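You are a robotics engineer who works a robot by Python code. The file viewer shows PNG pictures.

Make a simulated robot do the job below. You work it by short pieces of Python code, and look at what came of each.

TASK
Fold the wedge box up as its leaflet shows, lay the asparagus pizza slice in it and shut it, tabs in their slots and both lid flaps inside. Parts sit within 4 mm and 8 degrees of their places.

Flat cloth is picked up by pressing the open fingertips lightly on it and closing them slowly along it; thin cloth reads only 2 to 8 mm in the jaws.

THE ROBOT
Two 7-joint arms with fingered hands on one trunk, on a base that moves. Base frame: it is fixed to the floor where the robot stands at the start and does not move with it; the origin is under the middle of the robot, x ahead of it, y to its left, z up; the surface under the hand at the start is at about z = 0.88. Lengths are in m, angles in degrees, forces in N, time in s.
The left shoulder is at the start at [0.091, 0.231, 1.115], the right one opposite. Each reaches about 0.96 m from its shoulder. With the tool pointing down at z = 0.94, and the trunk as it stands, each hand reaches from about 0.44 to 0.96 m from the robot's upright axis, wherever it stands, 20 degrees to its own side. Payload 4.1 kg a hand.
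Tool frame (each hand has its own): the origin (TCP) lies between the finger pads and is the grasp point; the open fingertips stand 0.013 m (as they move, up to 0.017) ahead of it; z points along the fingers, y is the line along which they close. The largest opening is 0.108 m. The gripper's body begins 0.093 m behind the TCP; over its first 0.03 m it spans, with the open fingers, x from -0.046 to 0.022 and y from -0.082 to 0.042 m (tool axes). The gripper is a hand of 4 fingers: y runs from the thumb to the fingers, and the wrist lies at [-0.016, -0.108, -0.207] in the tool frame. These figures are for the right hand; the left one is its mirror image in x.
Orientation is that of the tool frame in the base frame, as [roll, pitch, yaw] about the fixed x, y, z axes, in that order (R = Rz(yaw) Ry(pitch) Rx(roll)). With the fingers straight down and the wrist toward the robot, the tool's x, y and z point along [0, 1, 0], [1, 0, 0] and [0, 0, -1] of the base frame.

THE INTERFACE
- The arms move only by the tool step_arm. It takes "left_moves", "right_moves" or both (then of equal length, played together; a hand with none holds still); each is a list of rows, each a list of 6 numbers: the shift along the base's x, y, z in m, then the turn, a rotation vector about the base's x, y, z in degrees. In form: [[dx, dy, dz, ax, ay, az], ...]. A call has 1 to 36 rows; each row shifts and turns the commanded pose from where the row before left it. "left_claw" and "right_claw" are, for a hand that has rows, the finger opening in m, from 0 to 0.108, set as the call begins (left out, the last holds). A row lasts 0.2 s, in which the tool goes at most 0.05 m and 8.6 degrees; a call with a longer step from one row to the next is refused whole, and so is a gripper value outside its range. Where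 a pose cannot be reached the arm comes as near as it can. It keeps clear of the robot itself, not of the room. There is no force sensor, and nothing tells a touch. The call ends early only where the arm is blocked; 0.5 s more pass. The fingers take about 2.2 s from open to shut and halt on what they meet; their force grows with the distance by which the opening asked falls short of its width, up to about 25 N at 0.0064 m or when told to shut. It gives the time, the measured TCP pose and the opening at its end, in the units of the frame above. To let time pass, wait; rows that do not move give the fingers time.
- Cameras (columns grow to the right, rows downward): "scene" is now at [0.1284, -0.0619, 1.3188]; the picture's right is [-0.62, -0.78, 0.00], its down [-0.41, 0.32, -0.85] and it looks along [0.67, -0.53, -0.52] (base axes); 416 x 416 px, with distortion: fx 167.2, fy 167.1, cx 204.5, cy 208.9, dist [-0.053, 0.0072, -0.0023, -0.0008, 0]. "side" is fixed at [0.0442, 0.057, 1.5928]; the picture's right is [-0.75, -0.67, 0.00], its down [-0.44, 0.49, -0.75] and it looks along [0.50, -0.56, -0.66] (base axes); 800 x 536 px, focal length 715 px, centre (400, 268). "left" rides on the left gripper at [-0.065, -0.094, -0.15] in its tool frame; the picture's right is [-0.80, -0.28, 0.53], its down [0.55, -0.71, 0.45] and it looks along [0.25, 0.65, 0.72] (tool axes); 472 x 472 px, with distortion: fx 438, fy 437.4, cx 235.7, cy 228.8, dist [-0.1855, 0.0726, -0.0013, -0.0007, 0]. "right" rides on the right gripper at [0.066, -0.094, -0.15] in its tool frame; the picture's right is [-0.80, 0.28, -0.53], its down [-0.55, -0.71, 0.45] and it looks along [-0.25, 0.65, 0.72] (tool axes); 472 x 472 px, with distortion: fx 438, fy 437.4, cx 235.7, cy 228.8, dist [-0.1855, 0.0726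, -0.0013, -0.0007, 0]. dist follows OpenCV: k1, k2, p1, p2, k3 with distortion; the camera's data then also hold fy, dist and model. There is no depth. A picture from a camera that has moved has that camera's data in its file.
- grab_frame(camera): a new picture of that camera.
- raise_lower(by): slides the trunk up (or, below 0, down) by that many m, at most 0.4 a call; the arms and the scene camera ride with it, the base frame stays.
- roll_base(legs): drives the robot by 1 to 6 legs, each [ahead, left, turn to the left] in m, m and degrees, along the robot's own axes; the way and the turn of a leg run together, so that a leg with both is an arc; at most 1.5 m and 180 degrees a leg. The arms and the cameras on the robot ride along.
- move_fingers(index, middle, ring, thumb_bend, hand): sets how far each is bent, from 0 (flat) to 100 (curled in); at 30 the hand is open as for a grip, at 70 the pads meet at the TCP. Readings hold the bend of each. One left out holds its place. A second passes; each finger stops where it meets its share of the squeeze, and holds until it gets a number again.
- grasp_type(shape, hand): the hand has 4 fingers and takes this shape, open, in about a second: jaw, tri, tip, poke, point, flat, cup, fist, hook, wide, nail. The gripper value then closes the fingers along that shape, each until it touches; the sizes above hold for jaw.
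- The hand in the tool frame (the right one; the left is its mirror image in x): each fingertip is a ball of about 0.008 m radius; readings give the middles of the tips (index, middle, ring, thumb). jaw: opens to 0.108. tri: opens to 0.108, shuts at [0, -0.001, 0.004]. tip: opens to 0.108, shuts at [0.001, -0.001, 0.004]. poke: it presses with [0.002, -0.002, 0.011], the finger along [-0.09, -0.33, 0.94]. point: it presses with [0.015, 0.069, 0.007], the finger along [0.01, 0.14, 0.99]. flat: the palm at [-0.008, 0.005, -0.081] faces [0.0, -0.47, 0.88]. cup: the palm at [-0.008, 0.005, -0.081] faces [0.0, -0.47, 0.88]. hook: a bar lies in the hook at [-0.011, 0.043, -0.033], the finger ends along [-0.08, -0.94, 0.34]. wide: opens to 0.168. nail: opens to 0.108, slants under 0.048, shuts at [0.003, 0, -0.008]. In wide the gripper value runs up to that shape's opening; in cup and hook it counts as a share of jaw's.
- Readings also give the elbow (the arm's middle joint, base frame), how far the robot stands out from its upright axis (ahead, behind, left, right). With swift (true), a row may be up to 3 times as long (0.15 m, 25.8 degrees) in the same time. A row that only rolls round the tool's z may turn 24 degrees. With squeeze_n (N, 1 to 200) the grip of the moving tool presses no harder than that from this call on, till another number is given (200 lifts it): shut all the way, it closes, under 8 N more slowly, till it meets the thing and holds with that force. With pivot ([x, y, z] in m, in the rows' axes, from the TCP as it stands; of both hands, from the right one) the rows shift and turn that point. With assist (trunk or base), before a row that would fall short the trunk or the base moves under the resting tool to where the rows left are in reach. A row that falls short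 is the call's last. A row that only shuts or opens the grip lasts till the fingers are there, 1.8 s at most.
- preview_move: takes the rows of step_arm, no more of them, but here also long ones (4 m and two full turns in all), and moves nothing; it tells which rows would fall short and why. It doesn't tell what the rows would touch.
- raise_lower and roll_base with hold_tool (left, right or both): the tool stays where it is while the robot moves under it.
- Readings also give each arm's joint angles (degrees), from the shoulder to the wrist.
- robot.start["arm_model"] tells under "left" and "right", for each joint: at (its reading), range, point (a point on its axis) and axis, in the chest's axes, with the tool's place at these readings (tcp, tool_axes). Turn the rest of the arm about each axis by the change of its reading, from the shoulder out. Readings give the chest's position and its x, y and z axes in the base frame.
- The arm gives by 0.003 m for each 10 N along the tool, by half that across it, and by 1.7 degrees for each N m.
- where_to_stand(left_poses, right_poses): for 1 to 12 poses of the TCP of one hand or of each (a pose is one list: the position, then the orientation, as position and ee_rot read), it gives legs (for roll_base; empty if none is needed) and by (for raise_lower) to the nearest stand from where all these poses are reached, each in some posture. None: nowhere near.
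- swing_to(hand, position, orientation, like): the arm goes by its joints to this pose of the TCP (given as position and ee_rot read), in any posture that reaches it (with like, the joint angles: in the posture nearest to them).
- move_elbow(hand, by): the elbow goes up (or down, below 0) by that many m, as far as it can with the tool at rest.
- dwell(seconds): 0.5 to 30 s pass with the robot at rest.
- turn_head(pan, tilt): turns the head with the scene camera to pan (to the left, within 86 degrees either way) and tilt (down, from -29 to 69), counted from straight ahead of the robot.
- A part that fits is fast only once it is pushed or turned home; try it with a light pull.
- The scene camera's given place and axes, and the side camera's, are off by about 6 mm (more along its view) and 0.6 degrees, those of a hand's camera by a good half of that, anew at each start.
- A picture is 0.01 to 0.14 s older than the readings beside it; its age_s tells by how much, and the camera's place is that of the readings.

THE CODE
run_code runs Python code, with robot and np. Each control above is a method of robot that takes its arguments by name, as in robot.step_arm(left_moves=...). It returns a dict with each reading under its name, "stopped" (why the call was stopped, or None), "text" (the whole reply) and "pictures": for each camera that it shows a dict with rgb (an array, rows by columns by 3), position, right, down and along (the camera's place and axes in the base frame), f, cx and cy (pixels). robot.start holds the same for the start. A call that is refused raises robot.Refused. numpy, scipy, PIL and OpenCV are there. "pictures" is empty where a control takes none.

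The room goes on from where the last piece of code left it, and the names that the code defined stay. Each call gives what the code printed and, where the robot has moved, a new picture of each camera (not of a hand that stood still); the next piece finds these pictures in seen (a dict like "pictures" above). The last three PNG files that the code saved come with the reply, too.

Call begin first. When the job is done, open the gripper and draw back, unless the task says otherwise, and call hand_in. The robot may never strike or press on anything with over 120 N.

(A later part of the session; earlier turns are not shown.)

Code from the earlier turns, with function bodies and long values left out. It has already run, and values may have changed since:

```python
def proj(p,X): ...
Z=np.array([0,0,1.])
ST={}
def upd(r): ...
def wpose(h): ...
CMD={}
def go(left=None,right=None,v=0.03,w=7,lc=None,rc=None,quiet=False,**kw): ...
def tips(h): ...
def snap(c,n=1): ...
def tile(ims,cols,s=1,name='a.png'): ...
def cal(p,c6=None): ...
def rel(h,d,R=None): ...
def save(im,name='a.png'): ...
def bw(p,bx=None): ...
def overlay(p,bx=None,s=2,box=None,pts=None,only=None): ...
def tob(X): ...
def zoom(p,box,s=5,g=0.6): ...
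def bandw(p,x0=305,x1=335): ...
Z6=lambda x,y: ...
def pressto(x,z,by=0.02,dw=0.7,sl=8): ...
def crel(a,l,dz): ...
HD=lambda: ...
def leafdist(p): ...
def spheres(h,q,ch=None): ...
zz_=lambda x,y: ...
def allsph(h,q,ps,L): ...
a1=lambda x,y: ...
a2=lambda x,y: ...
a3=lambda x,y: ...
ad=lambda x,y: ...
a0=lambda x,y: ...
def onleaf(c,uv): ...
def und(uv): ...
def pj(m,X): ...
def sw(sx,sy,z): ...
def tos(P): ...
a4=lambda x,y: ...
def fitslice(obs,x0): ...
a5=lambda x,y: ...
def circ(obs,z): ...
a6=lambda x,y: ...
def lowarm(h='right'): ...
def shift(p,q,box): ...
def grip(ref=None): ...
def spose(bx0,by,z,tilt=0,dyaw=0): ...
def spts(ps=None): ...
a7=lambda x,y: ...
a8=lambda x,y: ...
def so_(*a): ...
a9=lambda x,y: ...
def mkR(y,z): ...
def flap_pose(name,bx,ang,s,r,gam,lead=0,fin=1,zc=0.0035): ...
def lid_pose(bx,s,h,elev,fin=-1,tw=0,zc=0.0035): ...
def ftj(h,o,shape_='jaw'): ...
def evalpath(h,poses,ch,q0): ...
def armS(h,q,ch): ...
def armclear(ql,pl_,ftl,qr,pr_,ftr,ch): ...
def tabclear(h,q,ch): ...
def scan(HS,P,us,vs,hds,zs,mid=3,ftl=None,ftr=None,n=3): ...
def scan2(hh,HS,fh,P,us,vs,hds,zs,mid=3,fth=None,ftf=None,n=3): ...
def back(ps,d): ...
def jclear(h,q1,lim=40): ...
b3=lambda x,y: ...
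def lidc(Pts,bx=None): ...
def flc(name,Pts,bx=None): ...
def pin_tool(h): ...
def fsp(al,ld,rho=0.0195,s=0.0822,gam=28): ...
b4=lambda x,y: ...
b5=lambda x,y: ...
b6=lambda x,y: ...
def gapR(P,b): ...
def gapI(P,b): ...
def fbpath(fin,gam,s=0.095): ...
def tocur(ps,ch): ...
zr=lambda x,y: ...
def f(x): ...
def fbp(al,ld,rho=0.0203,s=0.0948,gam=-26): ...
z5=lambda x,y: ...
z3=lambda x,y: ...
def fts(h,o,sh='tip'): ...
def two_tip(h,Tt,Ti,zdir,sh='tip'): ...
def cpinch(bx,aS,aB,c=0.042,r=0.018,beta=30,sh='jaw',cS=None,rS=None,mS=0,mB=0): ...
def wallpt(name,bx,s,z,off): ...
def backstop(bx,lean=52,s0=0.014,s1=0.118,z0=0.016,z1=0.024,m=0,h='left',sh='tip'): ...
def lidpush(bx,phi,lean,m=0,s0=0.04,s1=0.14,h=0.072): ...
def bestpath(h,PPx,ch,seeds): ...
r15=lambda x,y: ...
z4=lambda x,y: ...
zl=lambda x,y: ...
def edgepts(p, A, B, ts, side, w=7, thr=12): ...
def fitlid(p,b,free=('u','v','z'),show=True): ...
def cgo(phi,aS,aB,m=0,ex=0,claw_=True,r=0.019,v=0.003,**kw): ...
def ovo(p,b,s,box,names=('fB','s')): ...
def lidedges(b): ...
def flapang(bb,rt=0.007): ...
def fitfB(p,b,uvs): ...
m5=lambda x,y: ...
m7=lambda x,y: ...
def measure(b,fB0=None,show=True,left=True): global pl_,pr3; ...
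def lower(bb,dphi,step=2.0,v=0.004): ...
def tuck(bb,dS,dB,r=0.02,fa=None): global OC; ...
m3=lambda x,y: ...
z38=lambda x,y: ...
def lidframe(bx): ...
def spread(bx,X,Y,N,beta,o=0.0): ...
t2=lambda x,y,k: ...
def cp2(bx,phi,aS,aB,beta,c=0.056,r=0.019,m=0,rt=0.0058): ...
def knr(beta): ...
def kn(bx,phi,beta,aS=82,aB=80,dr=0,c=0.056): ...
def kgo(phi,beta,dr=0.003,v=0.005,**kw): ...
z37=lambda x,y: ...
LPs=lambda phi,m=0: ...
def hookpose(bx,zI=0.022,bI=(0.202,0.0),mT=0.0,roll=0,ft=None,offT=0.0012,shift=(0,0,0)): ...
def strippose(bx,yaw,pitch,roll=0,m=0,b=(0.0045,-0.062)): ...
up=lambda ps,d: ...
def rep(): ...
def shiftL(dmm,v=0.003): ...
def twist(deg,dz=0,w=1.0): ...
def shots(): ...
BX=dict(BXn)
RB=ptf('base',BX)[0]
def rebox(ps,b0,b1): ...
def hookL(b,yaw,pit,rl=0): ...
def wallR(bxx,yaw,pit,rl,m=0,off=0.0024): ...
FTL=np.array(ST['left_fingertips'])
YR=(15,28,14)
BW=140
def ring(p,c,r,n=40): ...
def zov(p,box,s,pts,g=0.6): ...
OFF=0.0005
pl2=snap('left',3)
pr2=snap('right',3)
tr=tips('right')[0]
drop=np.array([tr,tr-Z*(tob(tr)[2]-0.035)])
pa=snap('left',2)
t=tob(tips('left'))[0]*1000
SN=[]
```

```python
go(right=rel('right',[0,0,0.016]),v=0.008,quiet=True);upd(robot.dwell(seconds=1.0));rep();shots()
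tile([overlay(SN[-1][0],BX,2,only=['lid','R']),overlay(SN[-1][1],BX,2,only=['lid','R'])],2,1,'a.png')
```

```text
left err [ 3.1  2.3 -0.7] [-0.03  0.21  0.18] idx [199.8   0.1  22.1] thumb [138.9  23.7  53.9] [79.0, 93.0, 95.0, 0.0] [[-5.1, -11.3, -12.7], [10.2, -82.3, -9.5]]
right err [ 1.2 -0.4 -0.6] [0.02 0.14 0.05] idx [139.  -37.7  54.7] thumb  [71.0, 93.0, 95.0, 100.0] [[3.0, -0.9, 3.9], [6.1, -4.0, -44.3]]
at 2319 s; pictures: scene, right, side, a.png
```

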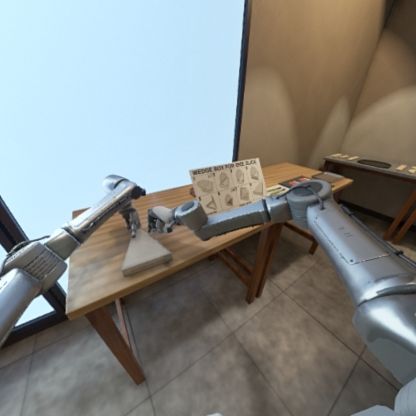

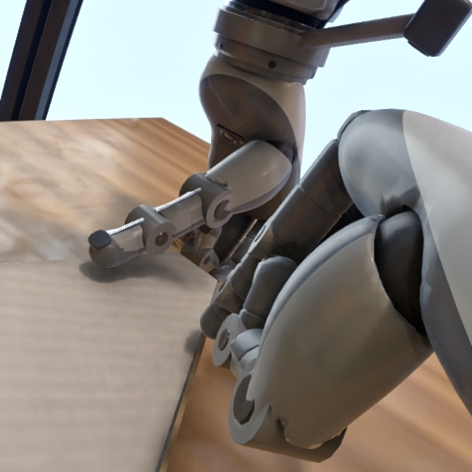

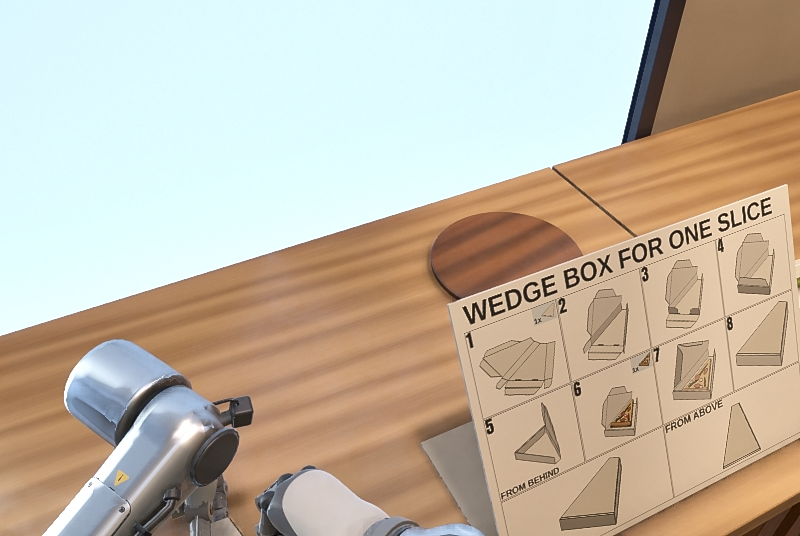

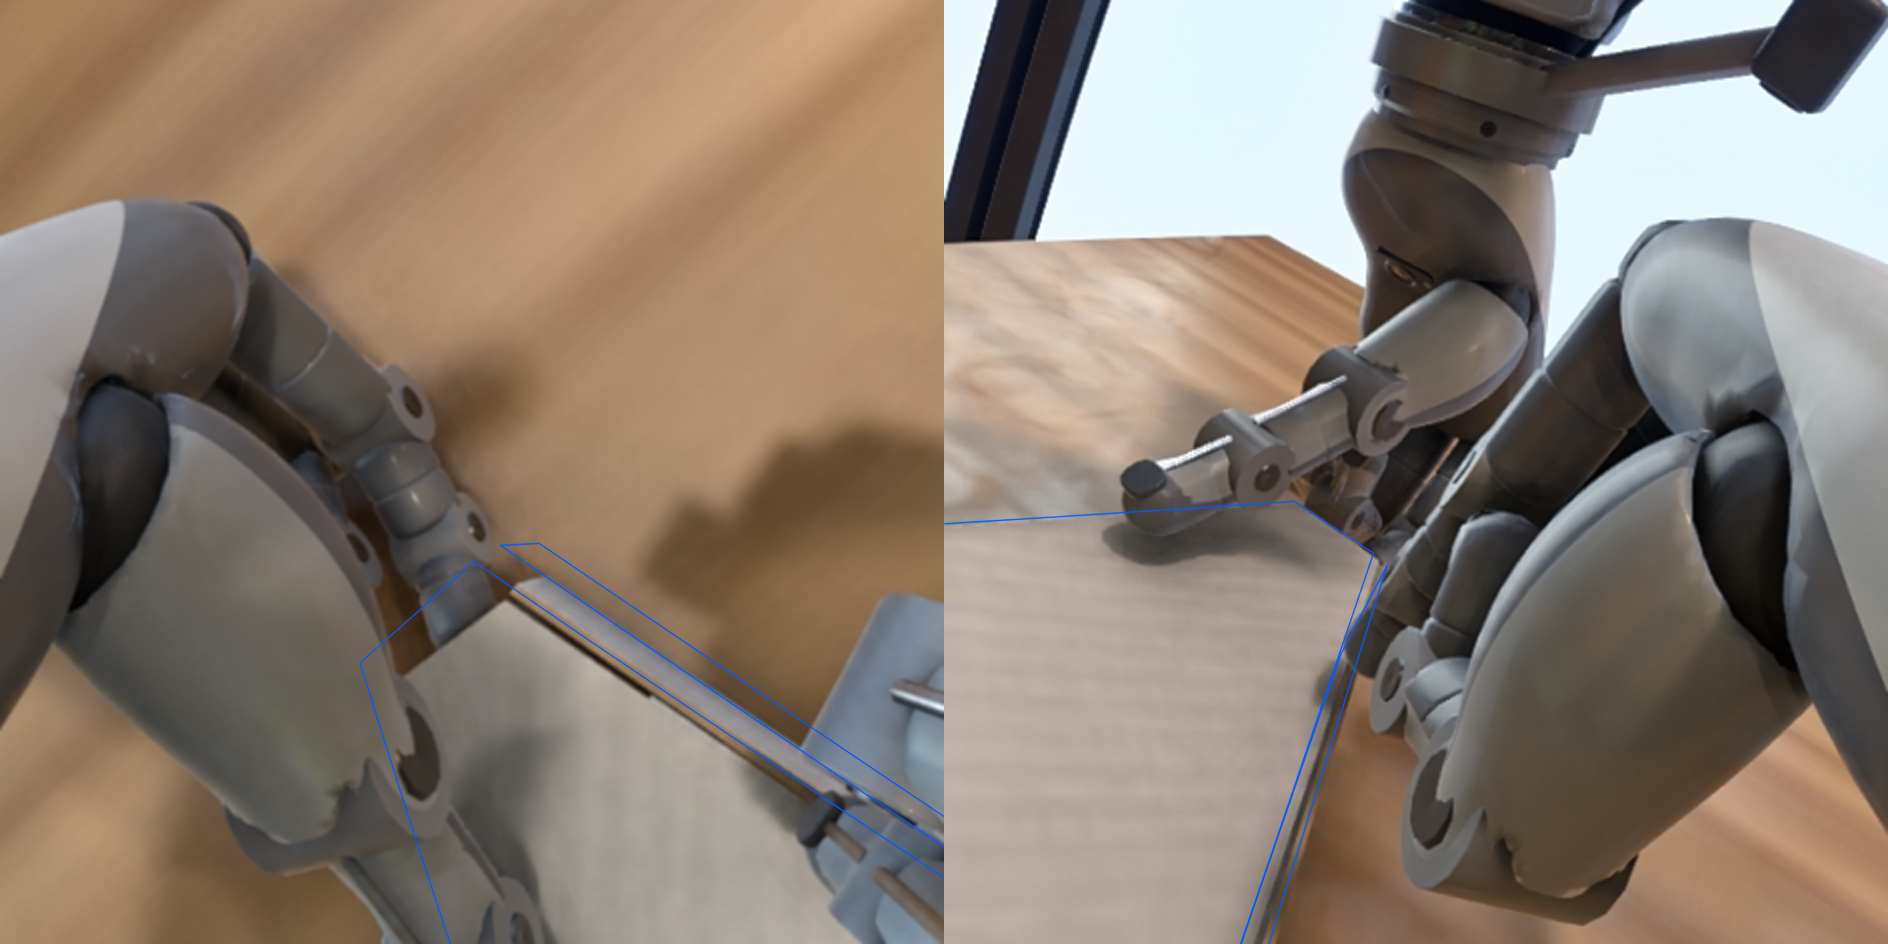

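```python
from scipy.optimize import least_squares
def onplane(p,uv,z):
    pc=cal(p);f=lambda x:proj(pc,np.array([bw([x[0],x[1],z])]))[0]-np.array(uv)
    return np.r_[least_squares(f,[0.2,0],x_scale=0.001).x,z]*1000
p=SN[-1][0]
for nm,uv,z in[('lid corner',(506,601),0.0347),('lid edge L',(402,676),0.035),('wall top tip outer',(517,587),0.035),('wall top tip inner',(510,594),0.035),('wall top mid',(800,794),0.035),('wall bottom tip',(537,578),0.0)]:
    print(nm,onplane(p,np.array(uv)/2-0.25,z).round(1))
print('ball',onplane(p,np.array((468,622))/2-0.25,0.0221).round(1),tob(tips('left'))[0]*1000)
save(zoom(p,(180,240,340,380),6,0.8),'a.png')
```

```text
lid corner [196.5 -10.5  34.7]
lid edge L [196.8  13.4  35. ]
wall top tip outer [197.3 -13.6  35. ]
wall top tip inner [197.1 -11.9  35. ]
wall top mid [140.7 -31.6  35. ]
wall bottom tip [198.4 -11.    0. ]
ball [198.3   1.   22.1] [199.8324   0.1061  22.1084]
at 2319 s; pictures: a.png
```

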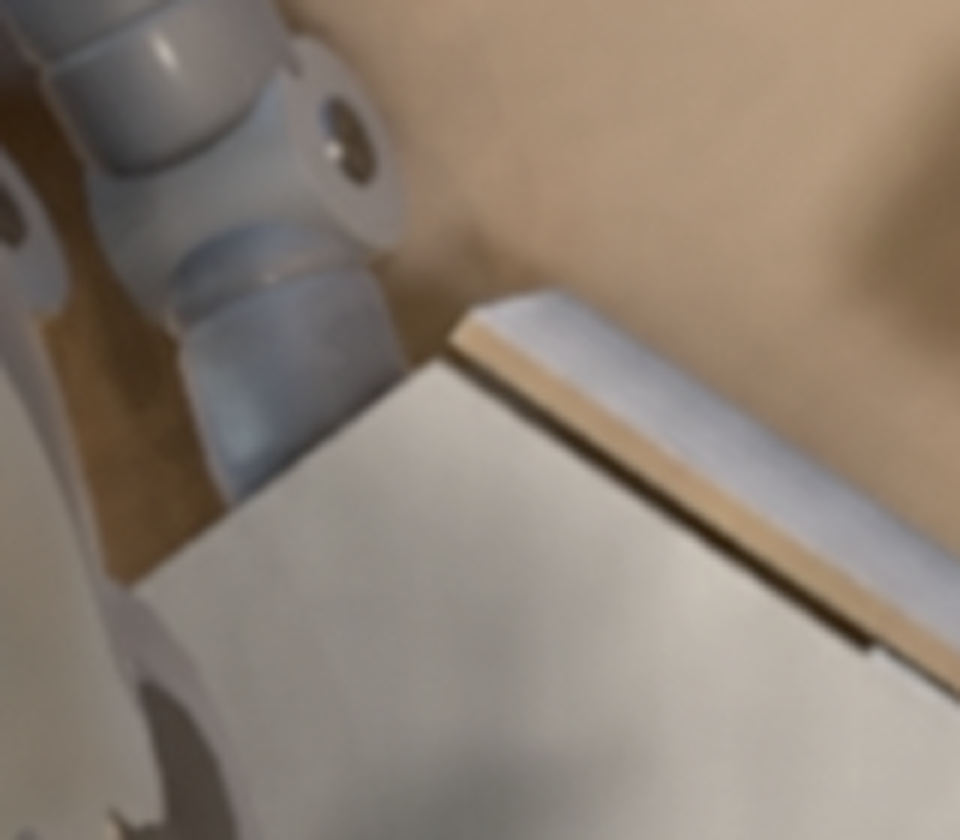

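```python
OFF=0.0018
go(right=wallR(BW-3,*YR,m=0.005,off=OFF),v=0.004,quiet=True,squeeze_n=1);upd(robot.dwell(seconds=0.6))
shots();s0=SN[-1]
shiftL([-5,-0.7,0],0.002);rep();shots();s1=SN[-1]
tr=tips('right')[0];drop=np.array([tr,tr-Z*(tob(tr)[2]-0.035)])
p=s1[0]
tile([zov(s1[0],(200,260,472,472),3,drop,0.8),zov(s1[1],(160,280,260,380),7,np.vstack([drop,ring(s1[1],tr,0.0075)]),0.55),zoom(s0[1],(60,220,260,400),4,0.7),zoom(s1[1],(60,220,260,400),4,0.7)],2,1,'a.png')
```

```text
left err [3.3 0.7 0.3] [-0.03  0.21  0.18] idx [195.2  -2.2  23.1] thumb [134.2  21.5  54.9] [79.0, 93.0, 95.0, 0.0] [[-5.1, -11.3, -12.7], [10.2, -82.3, -9.5]]
right err [ 1.2  1.4 -1. ] [0.02 0.14 0.05] idx [135.4 -35.7  44.8] thumb  [71.0, 93.0, 95.0, 100.0] [[3.0, -0.9, 3.9], [6.1, -4.0, -44.3]]
at 2323 s; pictures: scene, right, left, side, a.png
```

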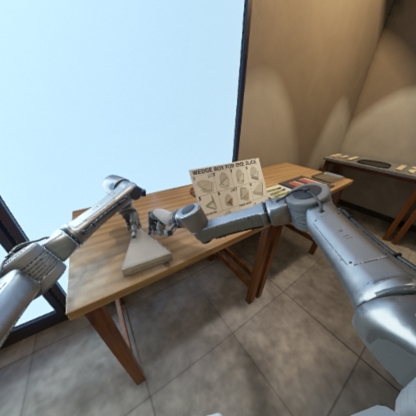

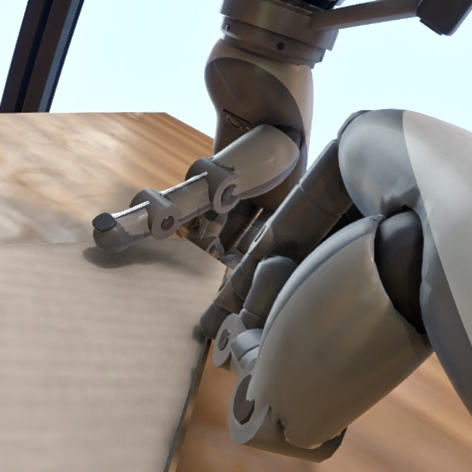

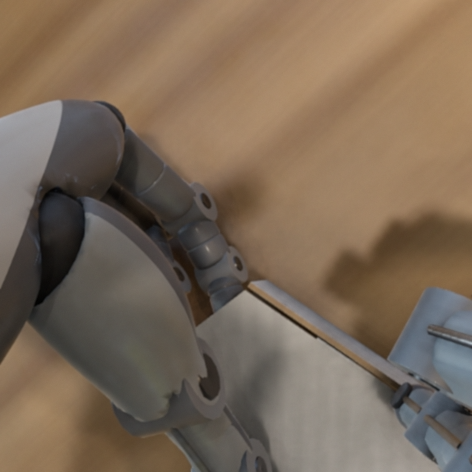

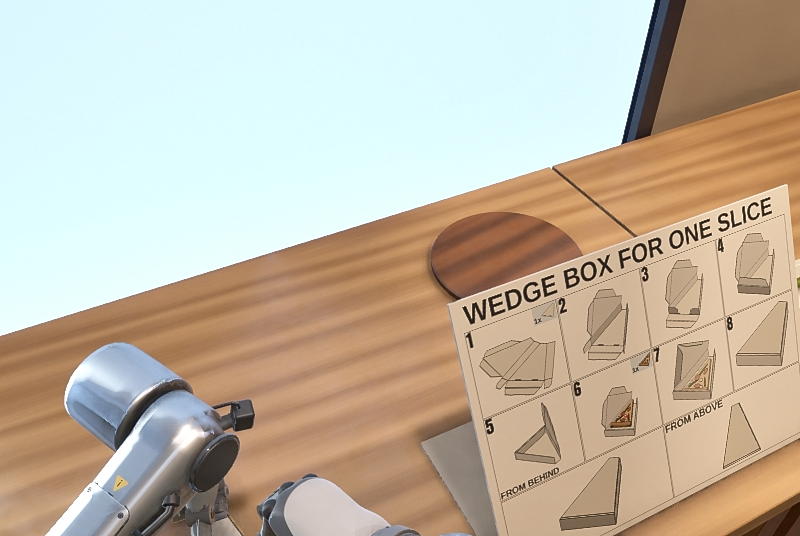

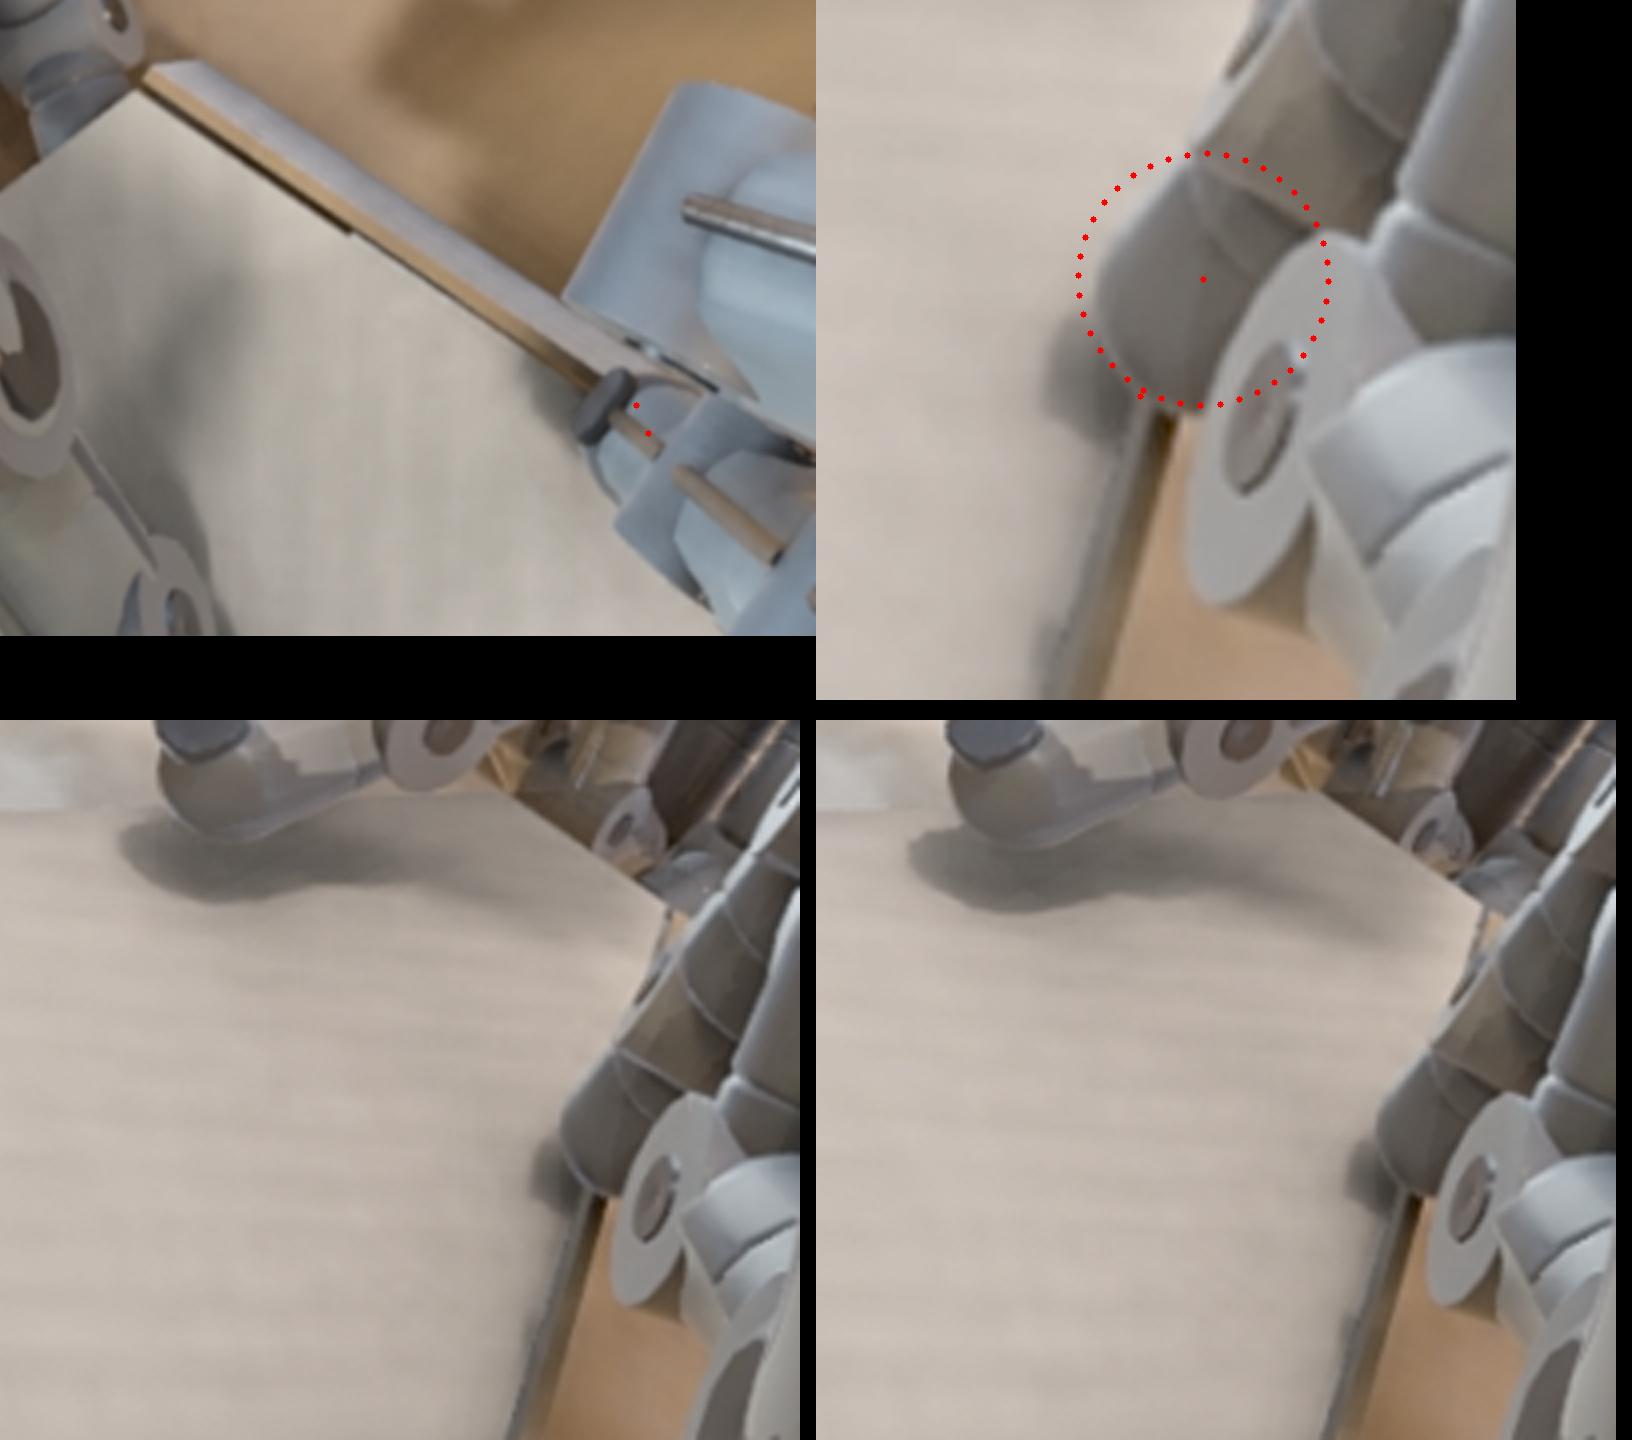

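```python
OFF=0.0011
def lift(steps,mR=-0.002):
    log=[]
    def rec(tag):
        eL=(wpose('left')[0]-CMD['left'][0])*1000;eR=(wpose('right')[0]-CMD['right'][0])*1000
        fl=np.array(ST['left_fingertips'])[0]*1000;fr=np.array(ST['right_fingertips'])[0]*1000
        print(tag,'t',ST['time_s'],'L err',eL.round(1),'idx',(tob(tips('left'))[0]*1000).round(1),fl.round(1),'| R err',eR.round(1),fr.round(1))
        log.append((snap('left',1),snap('right',1)));return eL,eR,fl,fr
    rec('start');L0=CMD['left']
    go(right=wallR(BW-3,*YR,m=mR,off=OFF),v=0.002,quiet=True);rec('hold')
    for d in steps:
        go(left=rel('left',[0,0,d/1000]),v=0.002,quiet=True);eL,eR,fl,fr=rec('up %.1f'%((CMD['left'][0][2]-L0[0][2])*1000))
        if fr[1]<-3.5 or np.linalg.norm(fl-FTL[0]*1000)>4: print('finger moved: stop');break
    go(left=L0,v=0.004,quiet=True);rec('down')
    go(right=wallR(BW-3,*YR,m=0.006,off=OFF),v=0.006,quiet=True);upd(robot.dwell(seconds=0.6));rec('off')
    return log
LG=lift([2.5,1.5,1,1,1])
tile([zoom(s[1],(130,300,250,472),3,0.7) for s in LG],5,1,'a.png')
tile([zoom(s[0],(190,240,450,440),1.5,0.9) for s in LG],5,1,'b.png')
```

```text
start t 2322.5 L err [3.3 0.7 0.3] idx [195.2  -2.2  23.1] [ -5.1 -11.3 -12.7] | R err [ 1.2  1.4 -1. ] [ 3.  -0.9  3.9]
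hold t 2323.8 L err [ 3.2  2.6 -0.1] idx [194.9  -0.3  22.7] [ -5.1 -11.3 -12.7] | R err [-0.3  0.8  3.2] [2.2 1.1 2.9]
up 2.5 t 2324.5 L err [ 2.8  1.6 -1.3] idx [194.6  -1.3  24. ] [ -5.1 -11.3 -12.7] | R err [0.  0.8 2.9] [ 2.1 -0.5  2.5]
up 4.0 t 2324.9 L err [ 2.6  1.7 -2.9] idx [194.4  -1.3  23.9] [ -5.1 -11.3 -12.7] | R err [-0.2  0.8  3. ] [2.  0.7 2.9]
up 5.0 t 2325.5 L err [ 3.5  1.4 -1.6] idx [195.2  -1.5  26.2] [ -5.1 -11.3 -12.7] | R err [0.7 1.3 3.6] [ 2.6 -0.5  3.2]
up 6.0 t 2326.0 L err [3.5 1.5 0.5] idx [195.3  -1.4  29.3] [ -5.1 -11.3 -12.7] | R err [-0.1  1.3  3.6] [1.7 1.1 3.8]
up 7.0 t 2326.3 L err [ 3.5  1.6 -0.4] idx [195.3  -1.3  29.4] [ -5.1 -11.3 -12.7] | R err [-0.1  1.3  3.6] [1.7 1.1 3.8]
down t 2327.2 L err [ 3.4  2.  -1.4] idx [195.1  -1.   21.4] [ -5.1 -11.3 -12.7] | R err [1.5 0.3 3.7] [ 1.2 -0.1  2.7]
off t 2328.6 L err [ 3.7  1.9 -1.5] idx [195.4  -1.   21.3] [ -5.1 -11.3 -12.7] | R err [ 1.3  0.8 -0.2] [ 3.2 -0.2  2.9]
at 2329 s; pictures: scene, side, a.png, b.png
```

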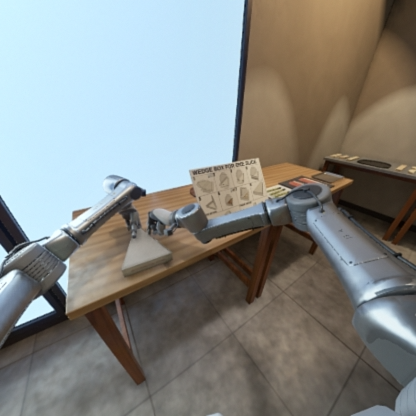

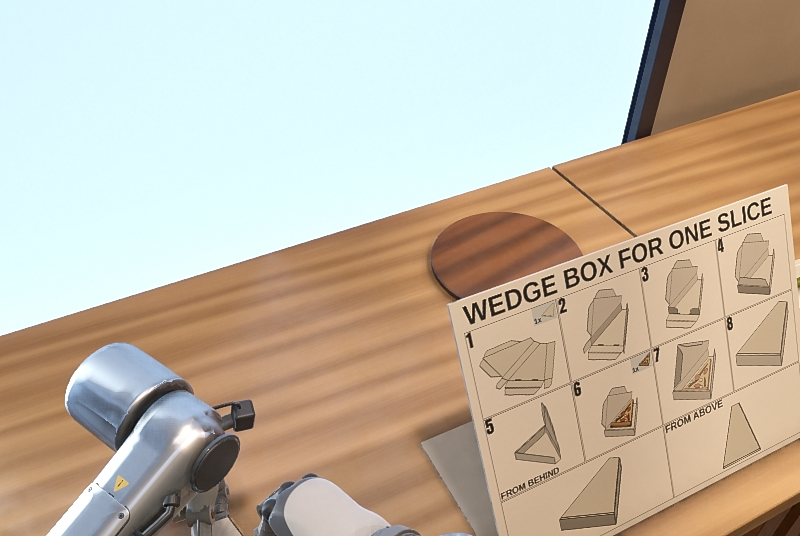

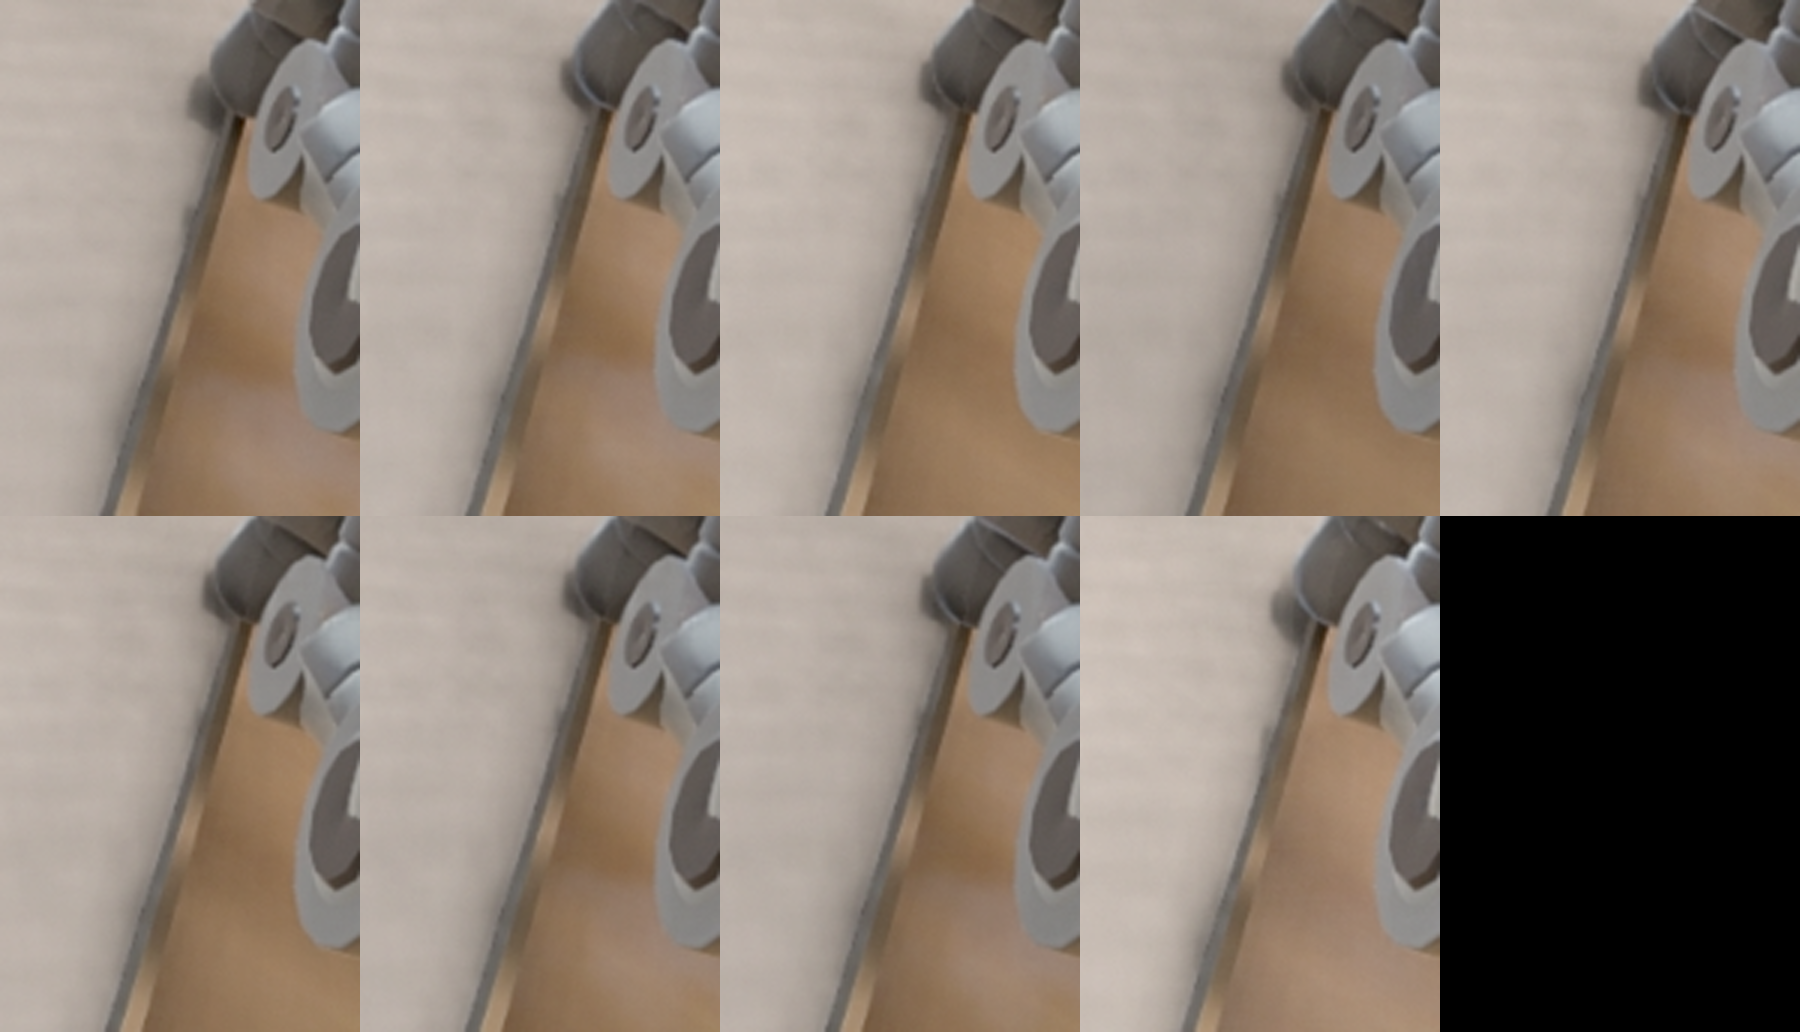

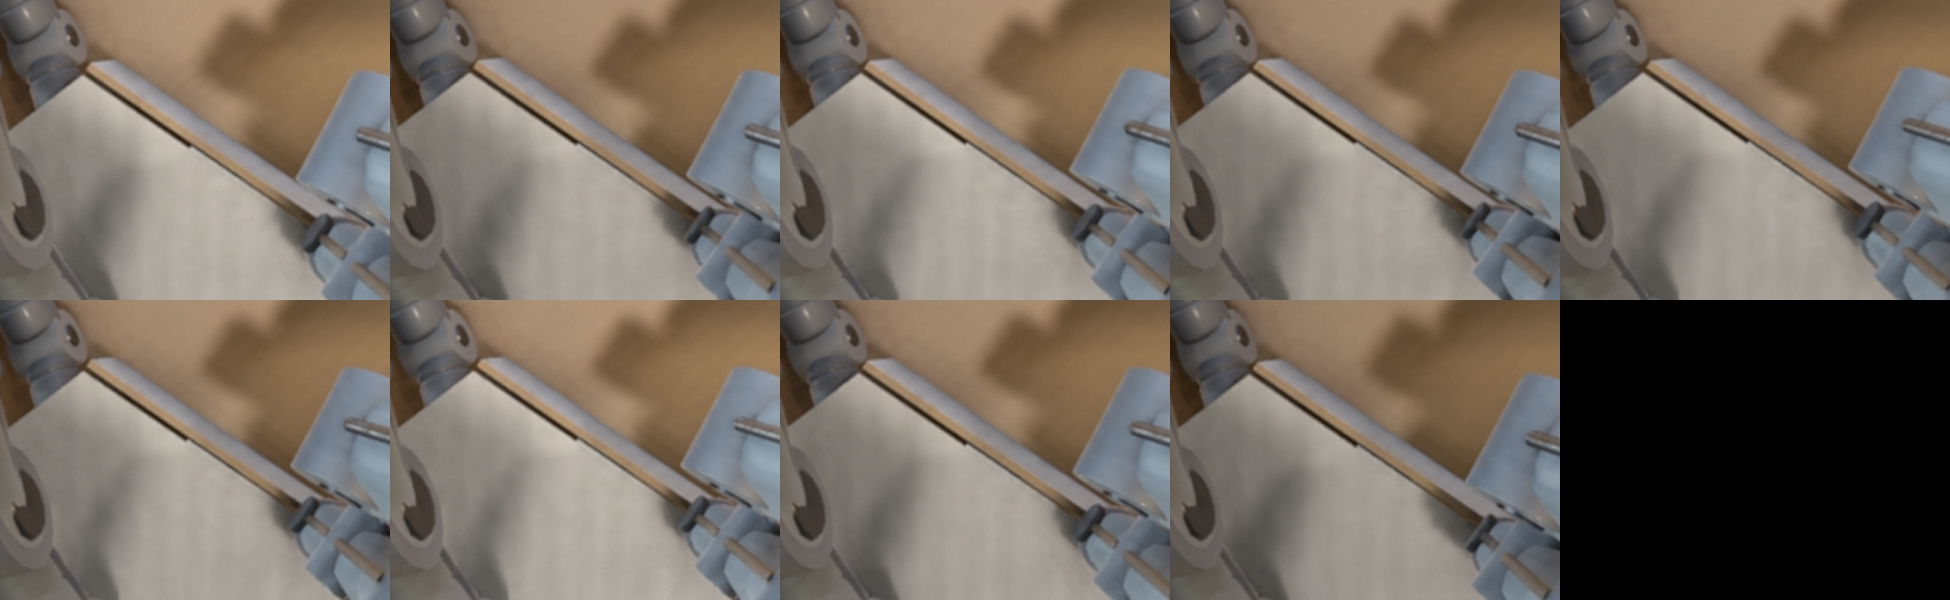

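```python
def edgeY(p,cols=(10,25,40,55),y0=222,y1=262):
    g=p['rgb'].astype(float);out=[]
    for c in cols:
        pr_=g[y0:y1,c-5:c+6].mean(1);s=pr_[:,2]-pr_[:,0];out.append(s)
    return np.array(out)
tile([zoom(LG[i][1],(0,180,260,320),3,0.7) for i in(1,4,5,6,7)],2,1,'a.png')
```

```text
at 2329 s; pictures: a.png
```

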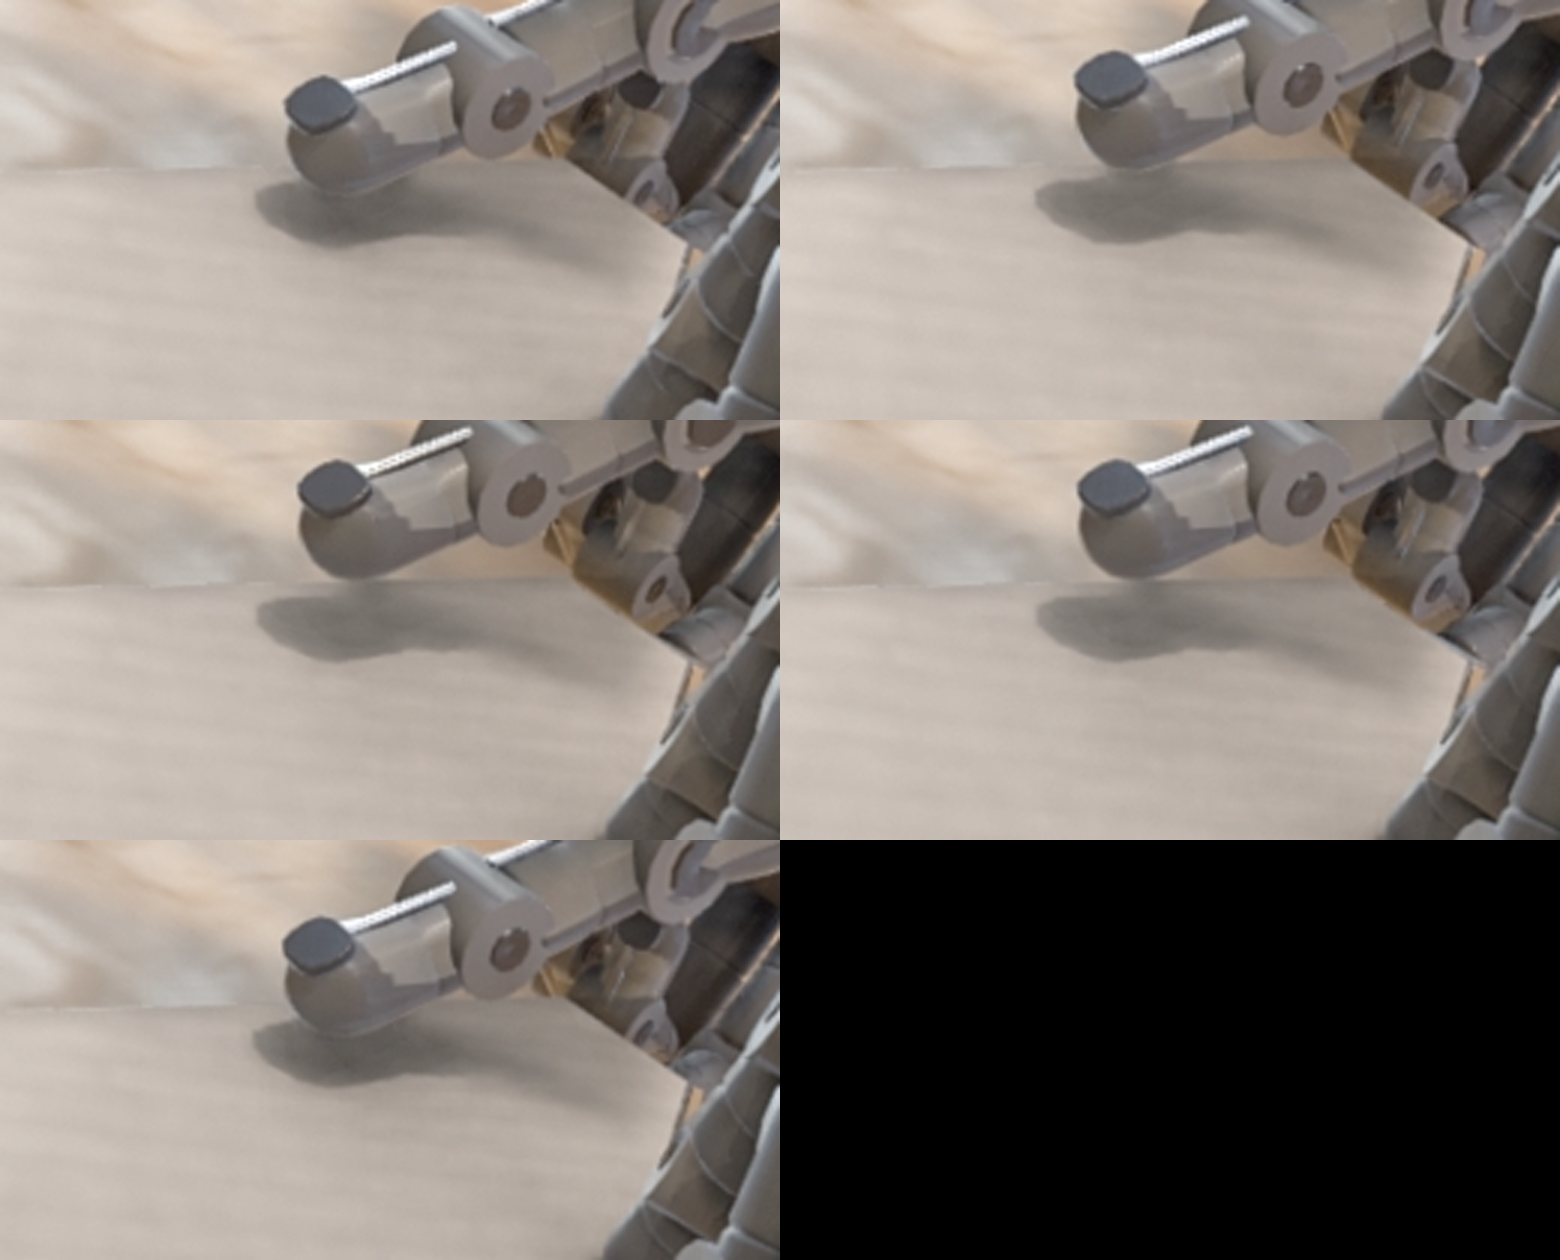

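```python
def lift(steps,mR=-0.002):
    log=[]
    def rec(tag):
        eL=(wpose('left')[0]-CMD['left'][0])*1000;eR=(wpose('right')[0]-CMD['right'][0])*1000
        fl=np.array(ST['left_fingertips'])[0]*1000;fr=np.array(ST['right_fingertips'])[0]*1000
        print(tag,'t',ST['time_s'],'L err',eL.round(1),'idx',(tob(tips('left'))[0]*1000).round(1),fl.round(1),'| R err',eR.round(1),fr.round(1))
        log.append((snap('left',1),snap('right',1)));return eL,eR,fl,fr
    L0=CMD['left']
    go(left=rel('left',[0,0,0.003]),right=wallR(BW-3,*YR,m=mR,off=OFF),v=0.002,quiet=True);upd(robot.dwell(seconds=0.5));rec('hold')
    for d in steps:
        go(left=(L0[0]+Z*d/1000,L0[1]),v=0.002,quiet=True);upd(robot.dwell(seconds=0.5));eL,eR,fl,fr=rec('up %.1f'%d)
        if fr[1]<-3.5 or np.linalg.norm(fl-FTL[0]*1000)>4: print('finger moved: stop');break
    go(left=L0,v=0.004,quiet=True);rec('down')
    go(right=wallR(BW-3,*YR,m=0.006,off=OFF),v=0.006,quiet=True);upd(robot.dwell(seconds=0.6));rec('off')
    return log
LG=lift([7,8.2,9.4,10.4])
tile([zoom(s[1],(130,300,250,472),3,0.7) for s in LG],4,1,'a.png')
tile([zoom(s[1],(0,180,260,320),2.3,0.7) for s in LG],3,1,'b.png')
```

```text
hold t 2330.3 L err [ 1.9  1.6 -1.4] idx [193.6  -1.4  24.4] [ -5.1 -11.3 -12.7] | R err [0.5 1.8 3.6] [2.4 2.7 3. ]
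up 7.0 t 2331.8 L err [ 2.5  3.  -1.3] idx [194.2   0.1  28.5] [ -5.1 -11.3 -12.7] | R err [0.8 1.6 4.9] [ 3.4 -3.4  2.3]
up 8.2 t 2333.0 L err [ 1.9  1.8 -1.7] idx [193.4  -0.1  29.8] [ -4.  -11.9 -13. ] | R err [0.9 1.  6. ] [ 3.4 -5.   1.1]
finger moved: stop
down t 2334.1 L err [2.1 2.4 0.3] idx [193.   -0.5  22.4] [ -5.  -11.6 -11.7] | R err [1.1 0.8 6. ] [ 3.4 -5.   1.1]
off t 2335.5 L err [2.5 2.4 0.1] idx [193.5  -0.4  22.2] [ -5.  -11.6 -11.7] | R err [ 2.4 -0.3  0.1] [ 3.  -0.6  3.2]
at 2335 s; pictures: scene, side, a.png, b.png
```

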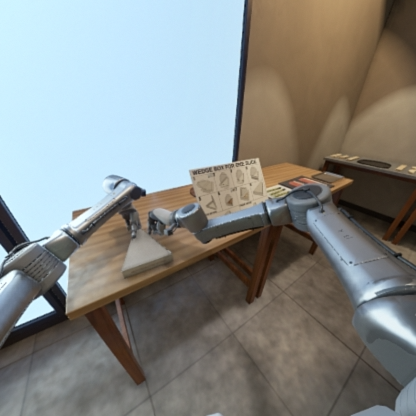

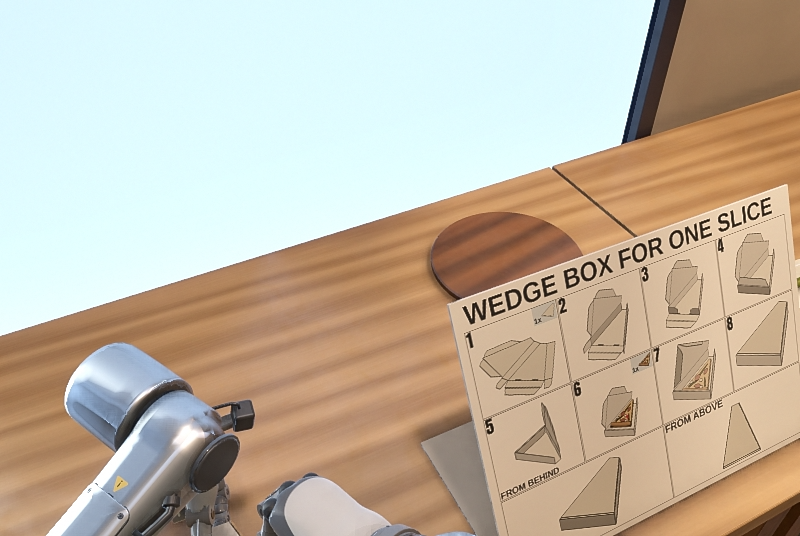

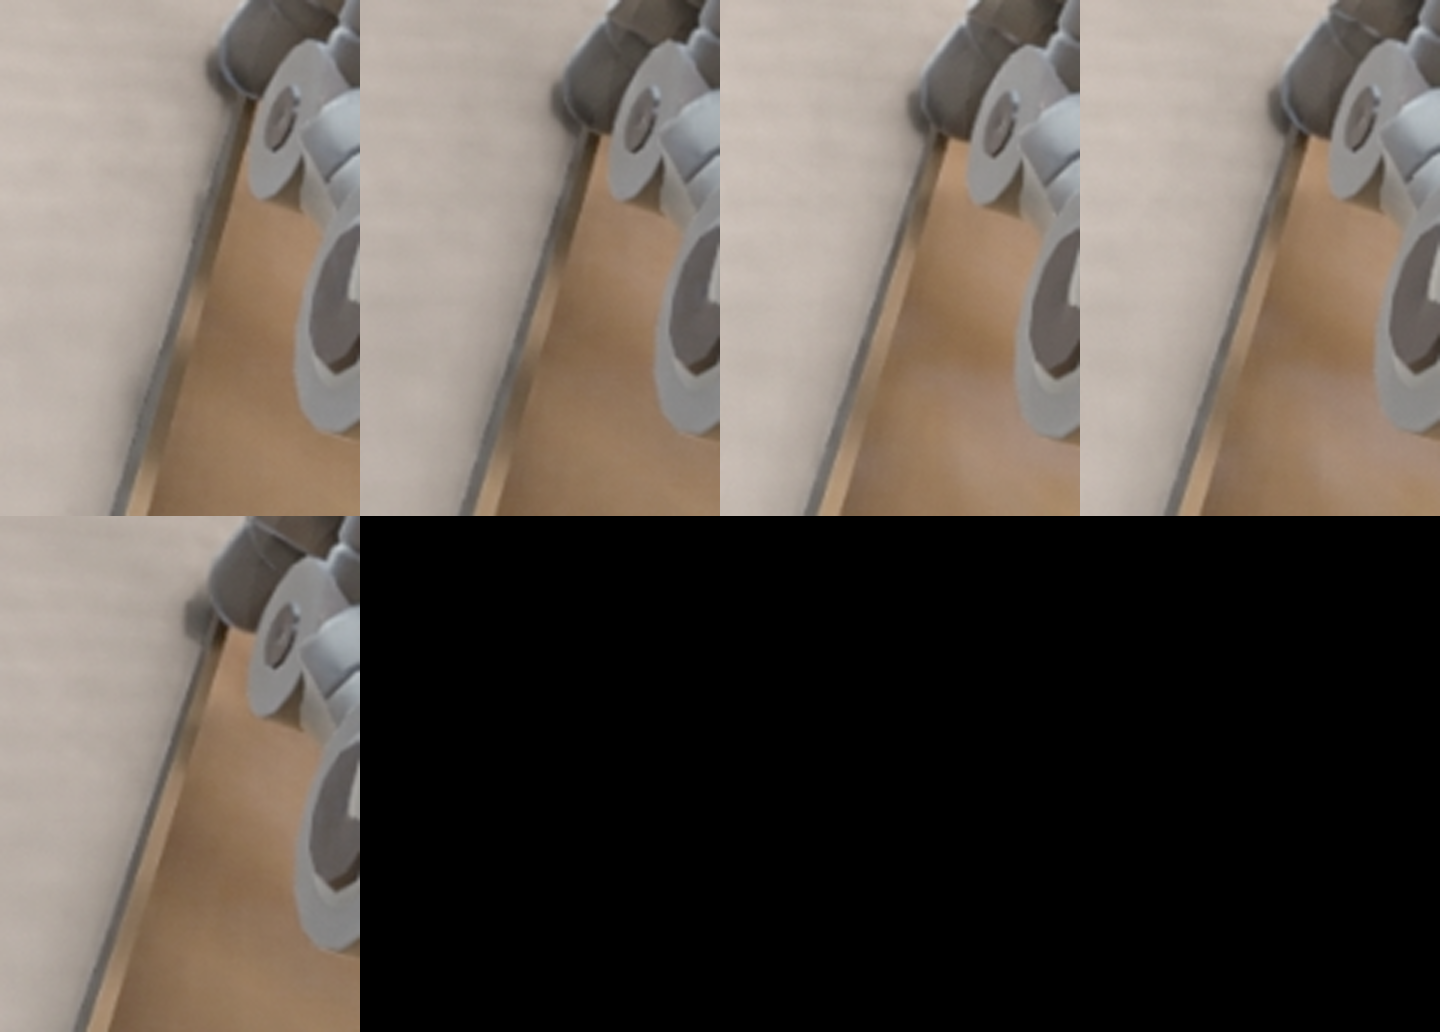

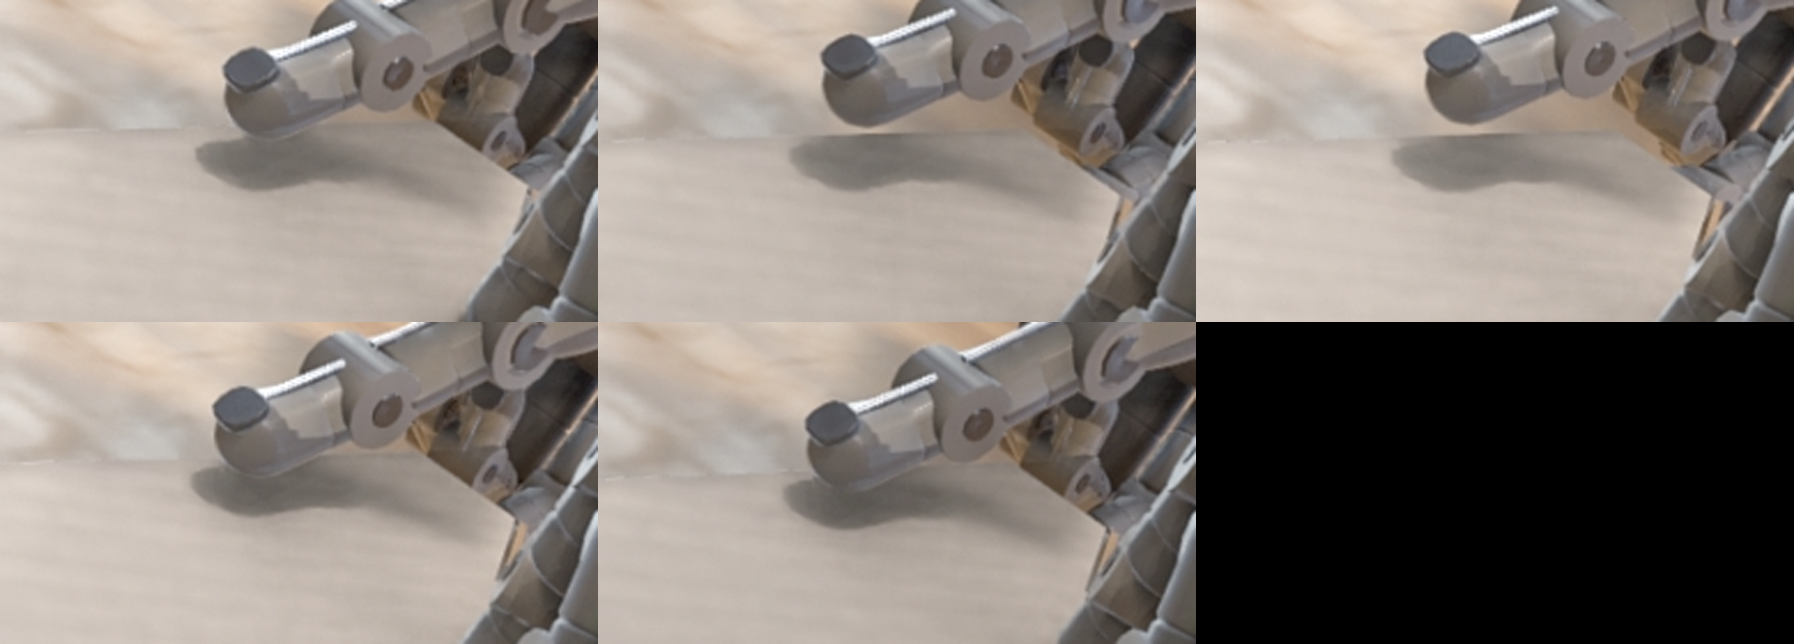

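```python
go(left=[rel('left',RB@np.array([0.016,0.0,0.0])),rel('left',RB@np.array([0.02,0.0,0.05]))],right=[rel('right',[0,0,0.015]),rel('right',[-0.12,-0.05,0.05])],v=0.012)
upd(robot.dwell(seconds=0.8))
pl=snap('left',3);pr=snap('right',3)
tile([overlay(pl,BX,2,only=['lid','R','L','s']),overlay(pr,BX,2,only=['lid','R','B'])],2,1,'a.png')
```

```text
left at [0.4609 0.0679 0.936 ] err mm [3.9 2.2 0.6] deg [-0.1  0.1 -0. ] bend [79.0, 93.0, 95.0, 0.0] elb [0.23 0.32 1.08] q [ 74  30 -42  60  64 -99  48]
right at [ 0.255  -0.0206  0.9792] err mm [ 1.7 -1.3 -0.3] deg [-0.   0.2 -0.1] bend [71.0, 93.0, 95.0, 100.0] elb [-0.14 -0.37  1.2 ] q [  89   59 -102  117   -6  -23  118]
at 2340 s; pictures: scene, right, left, side, a.png
```

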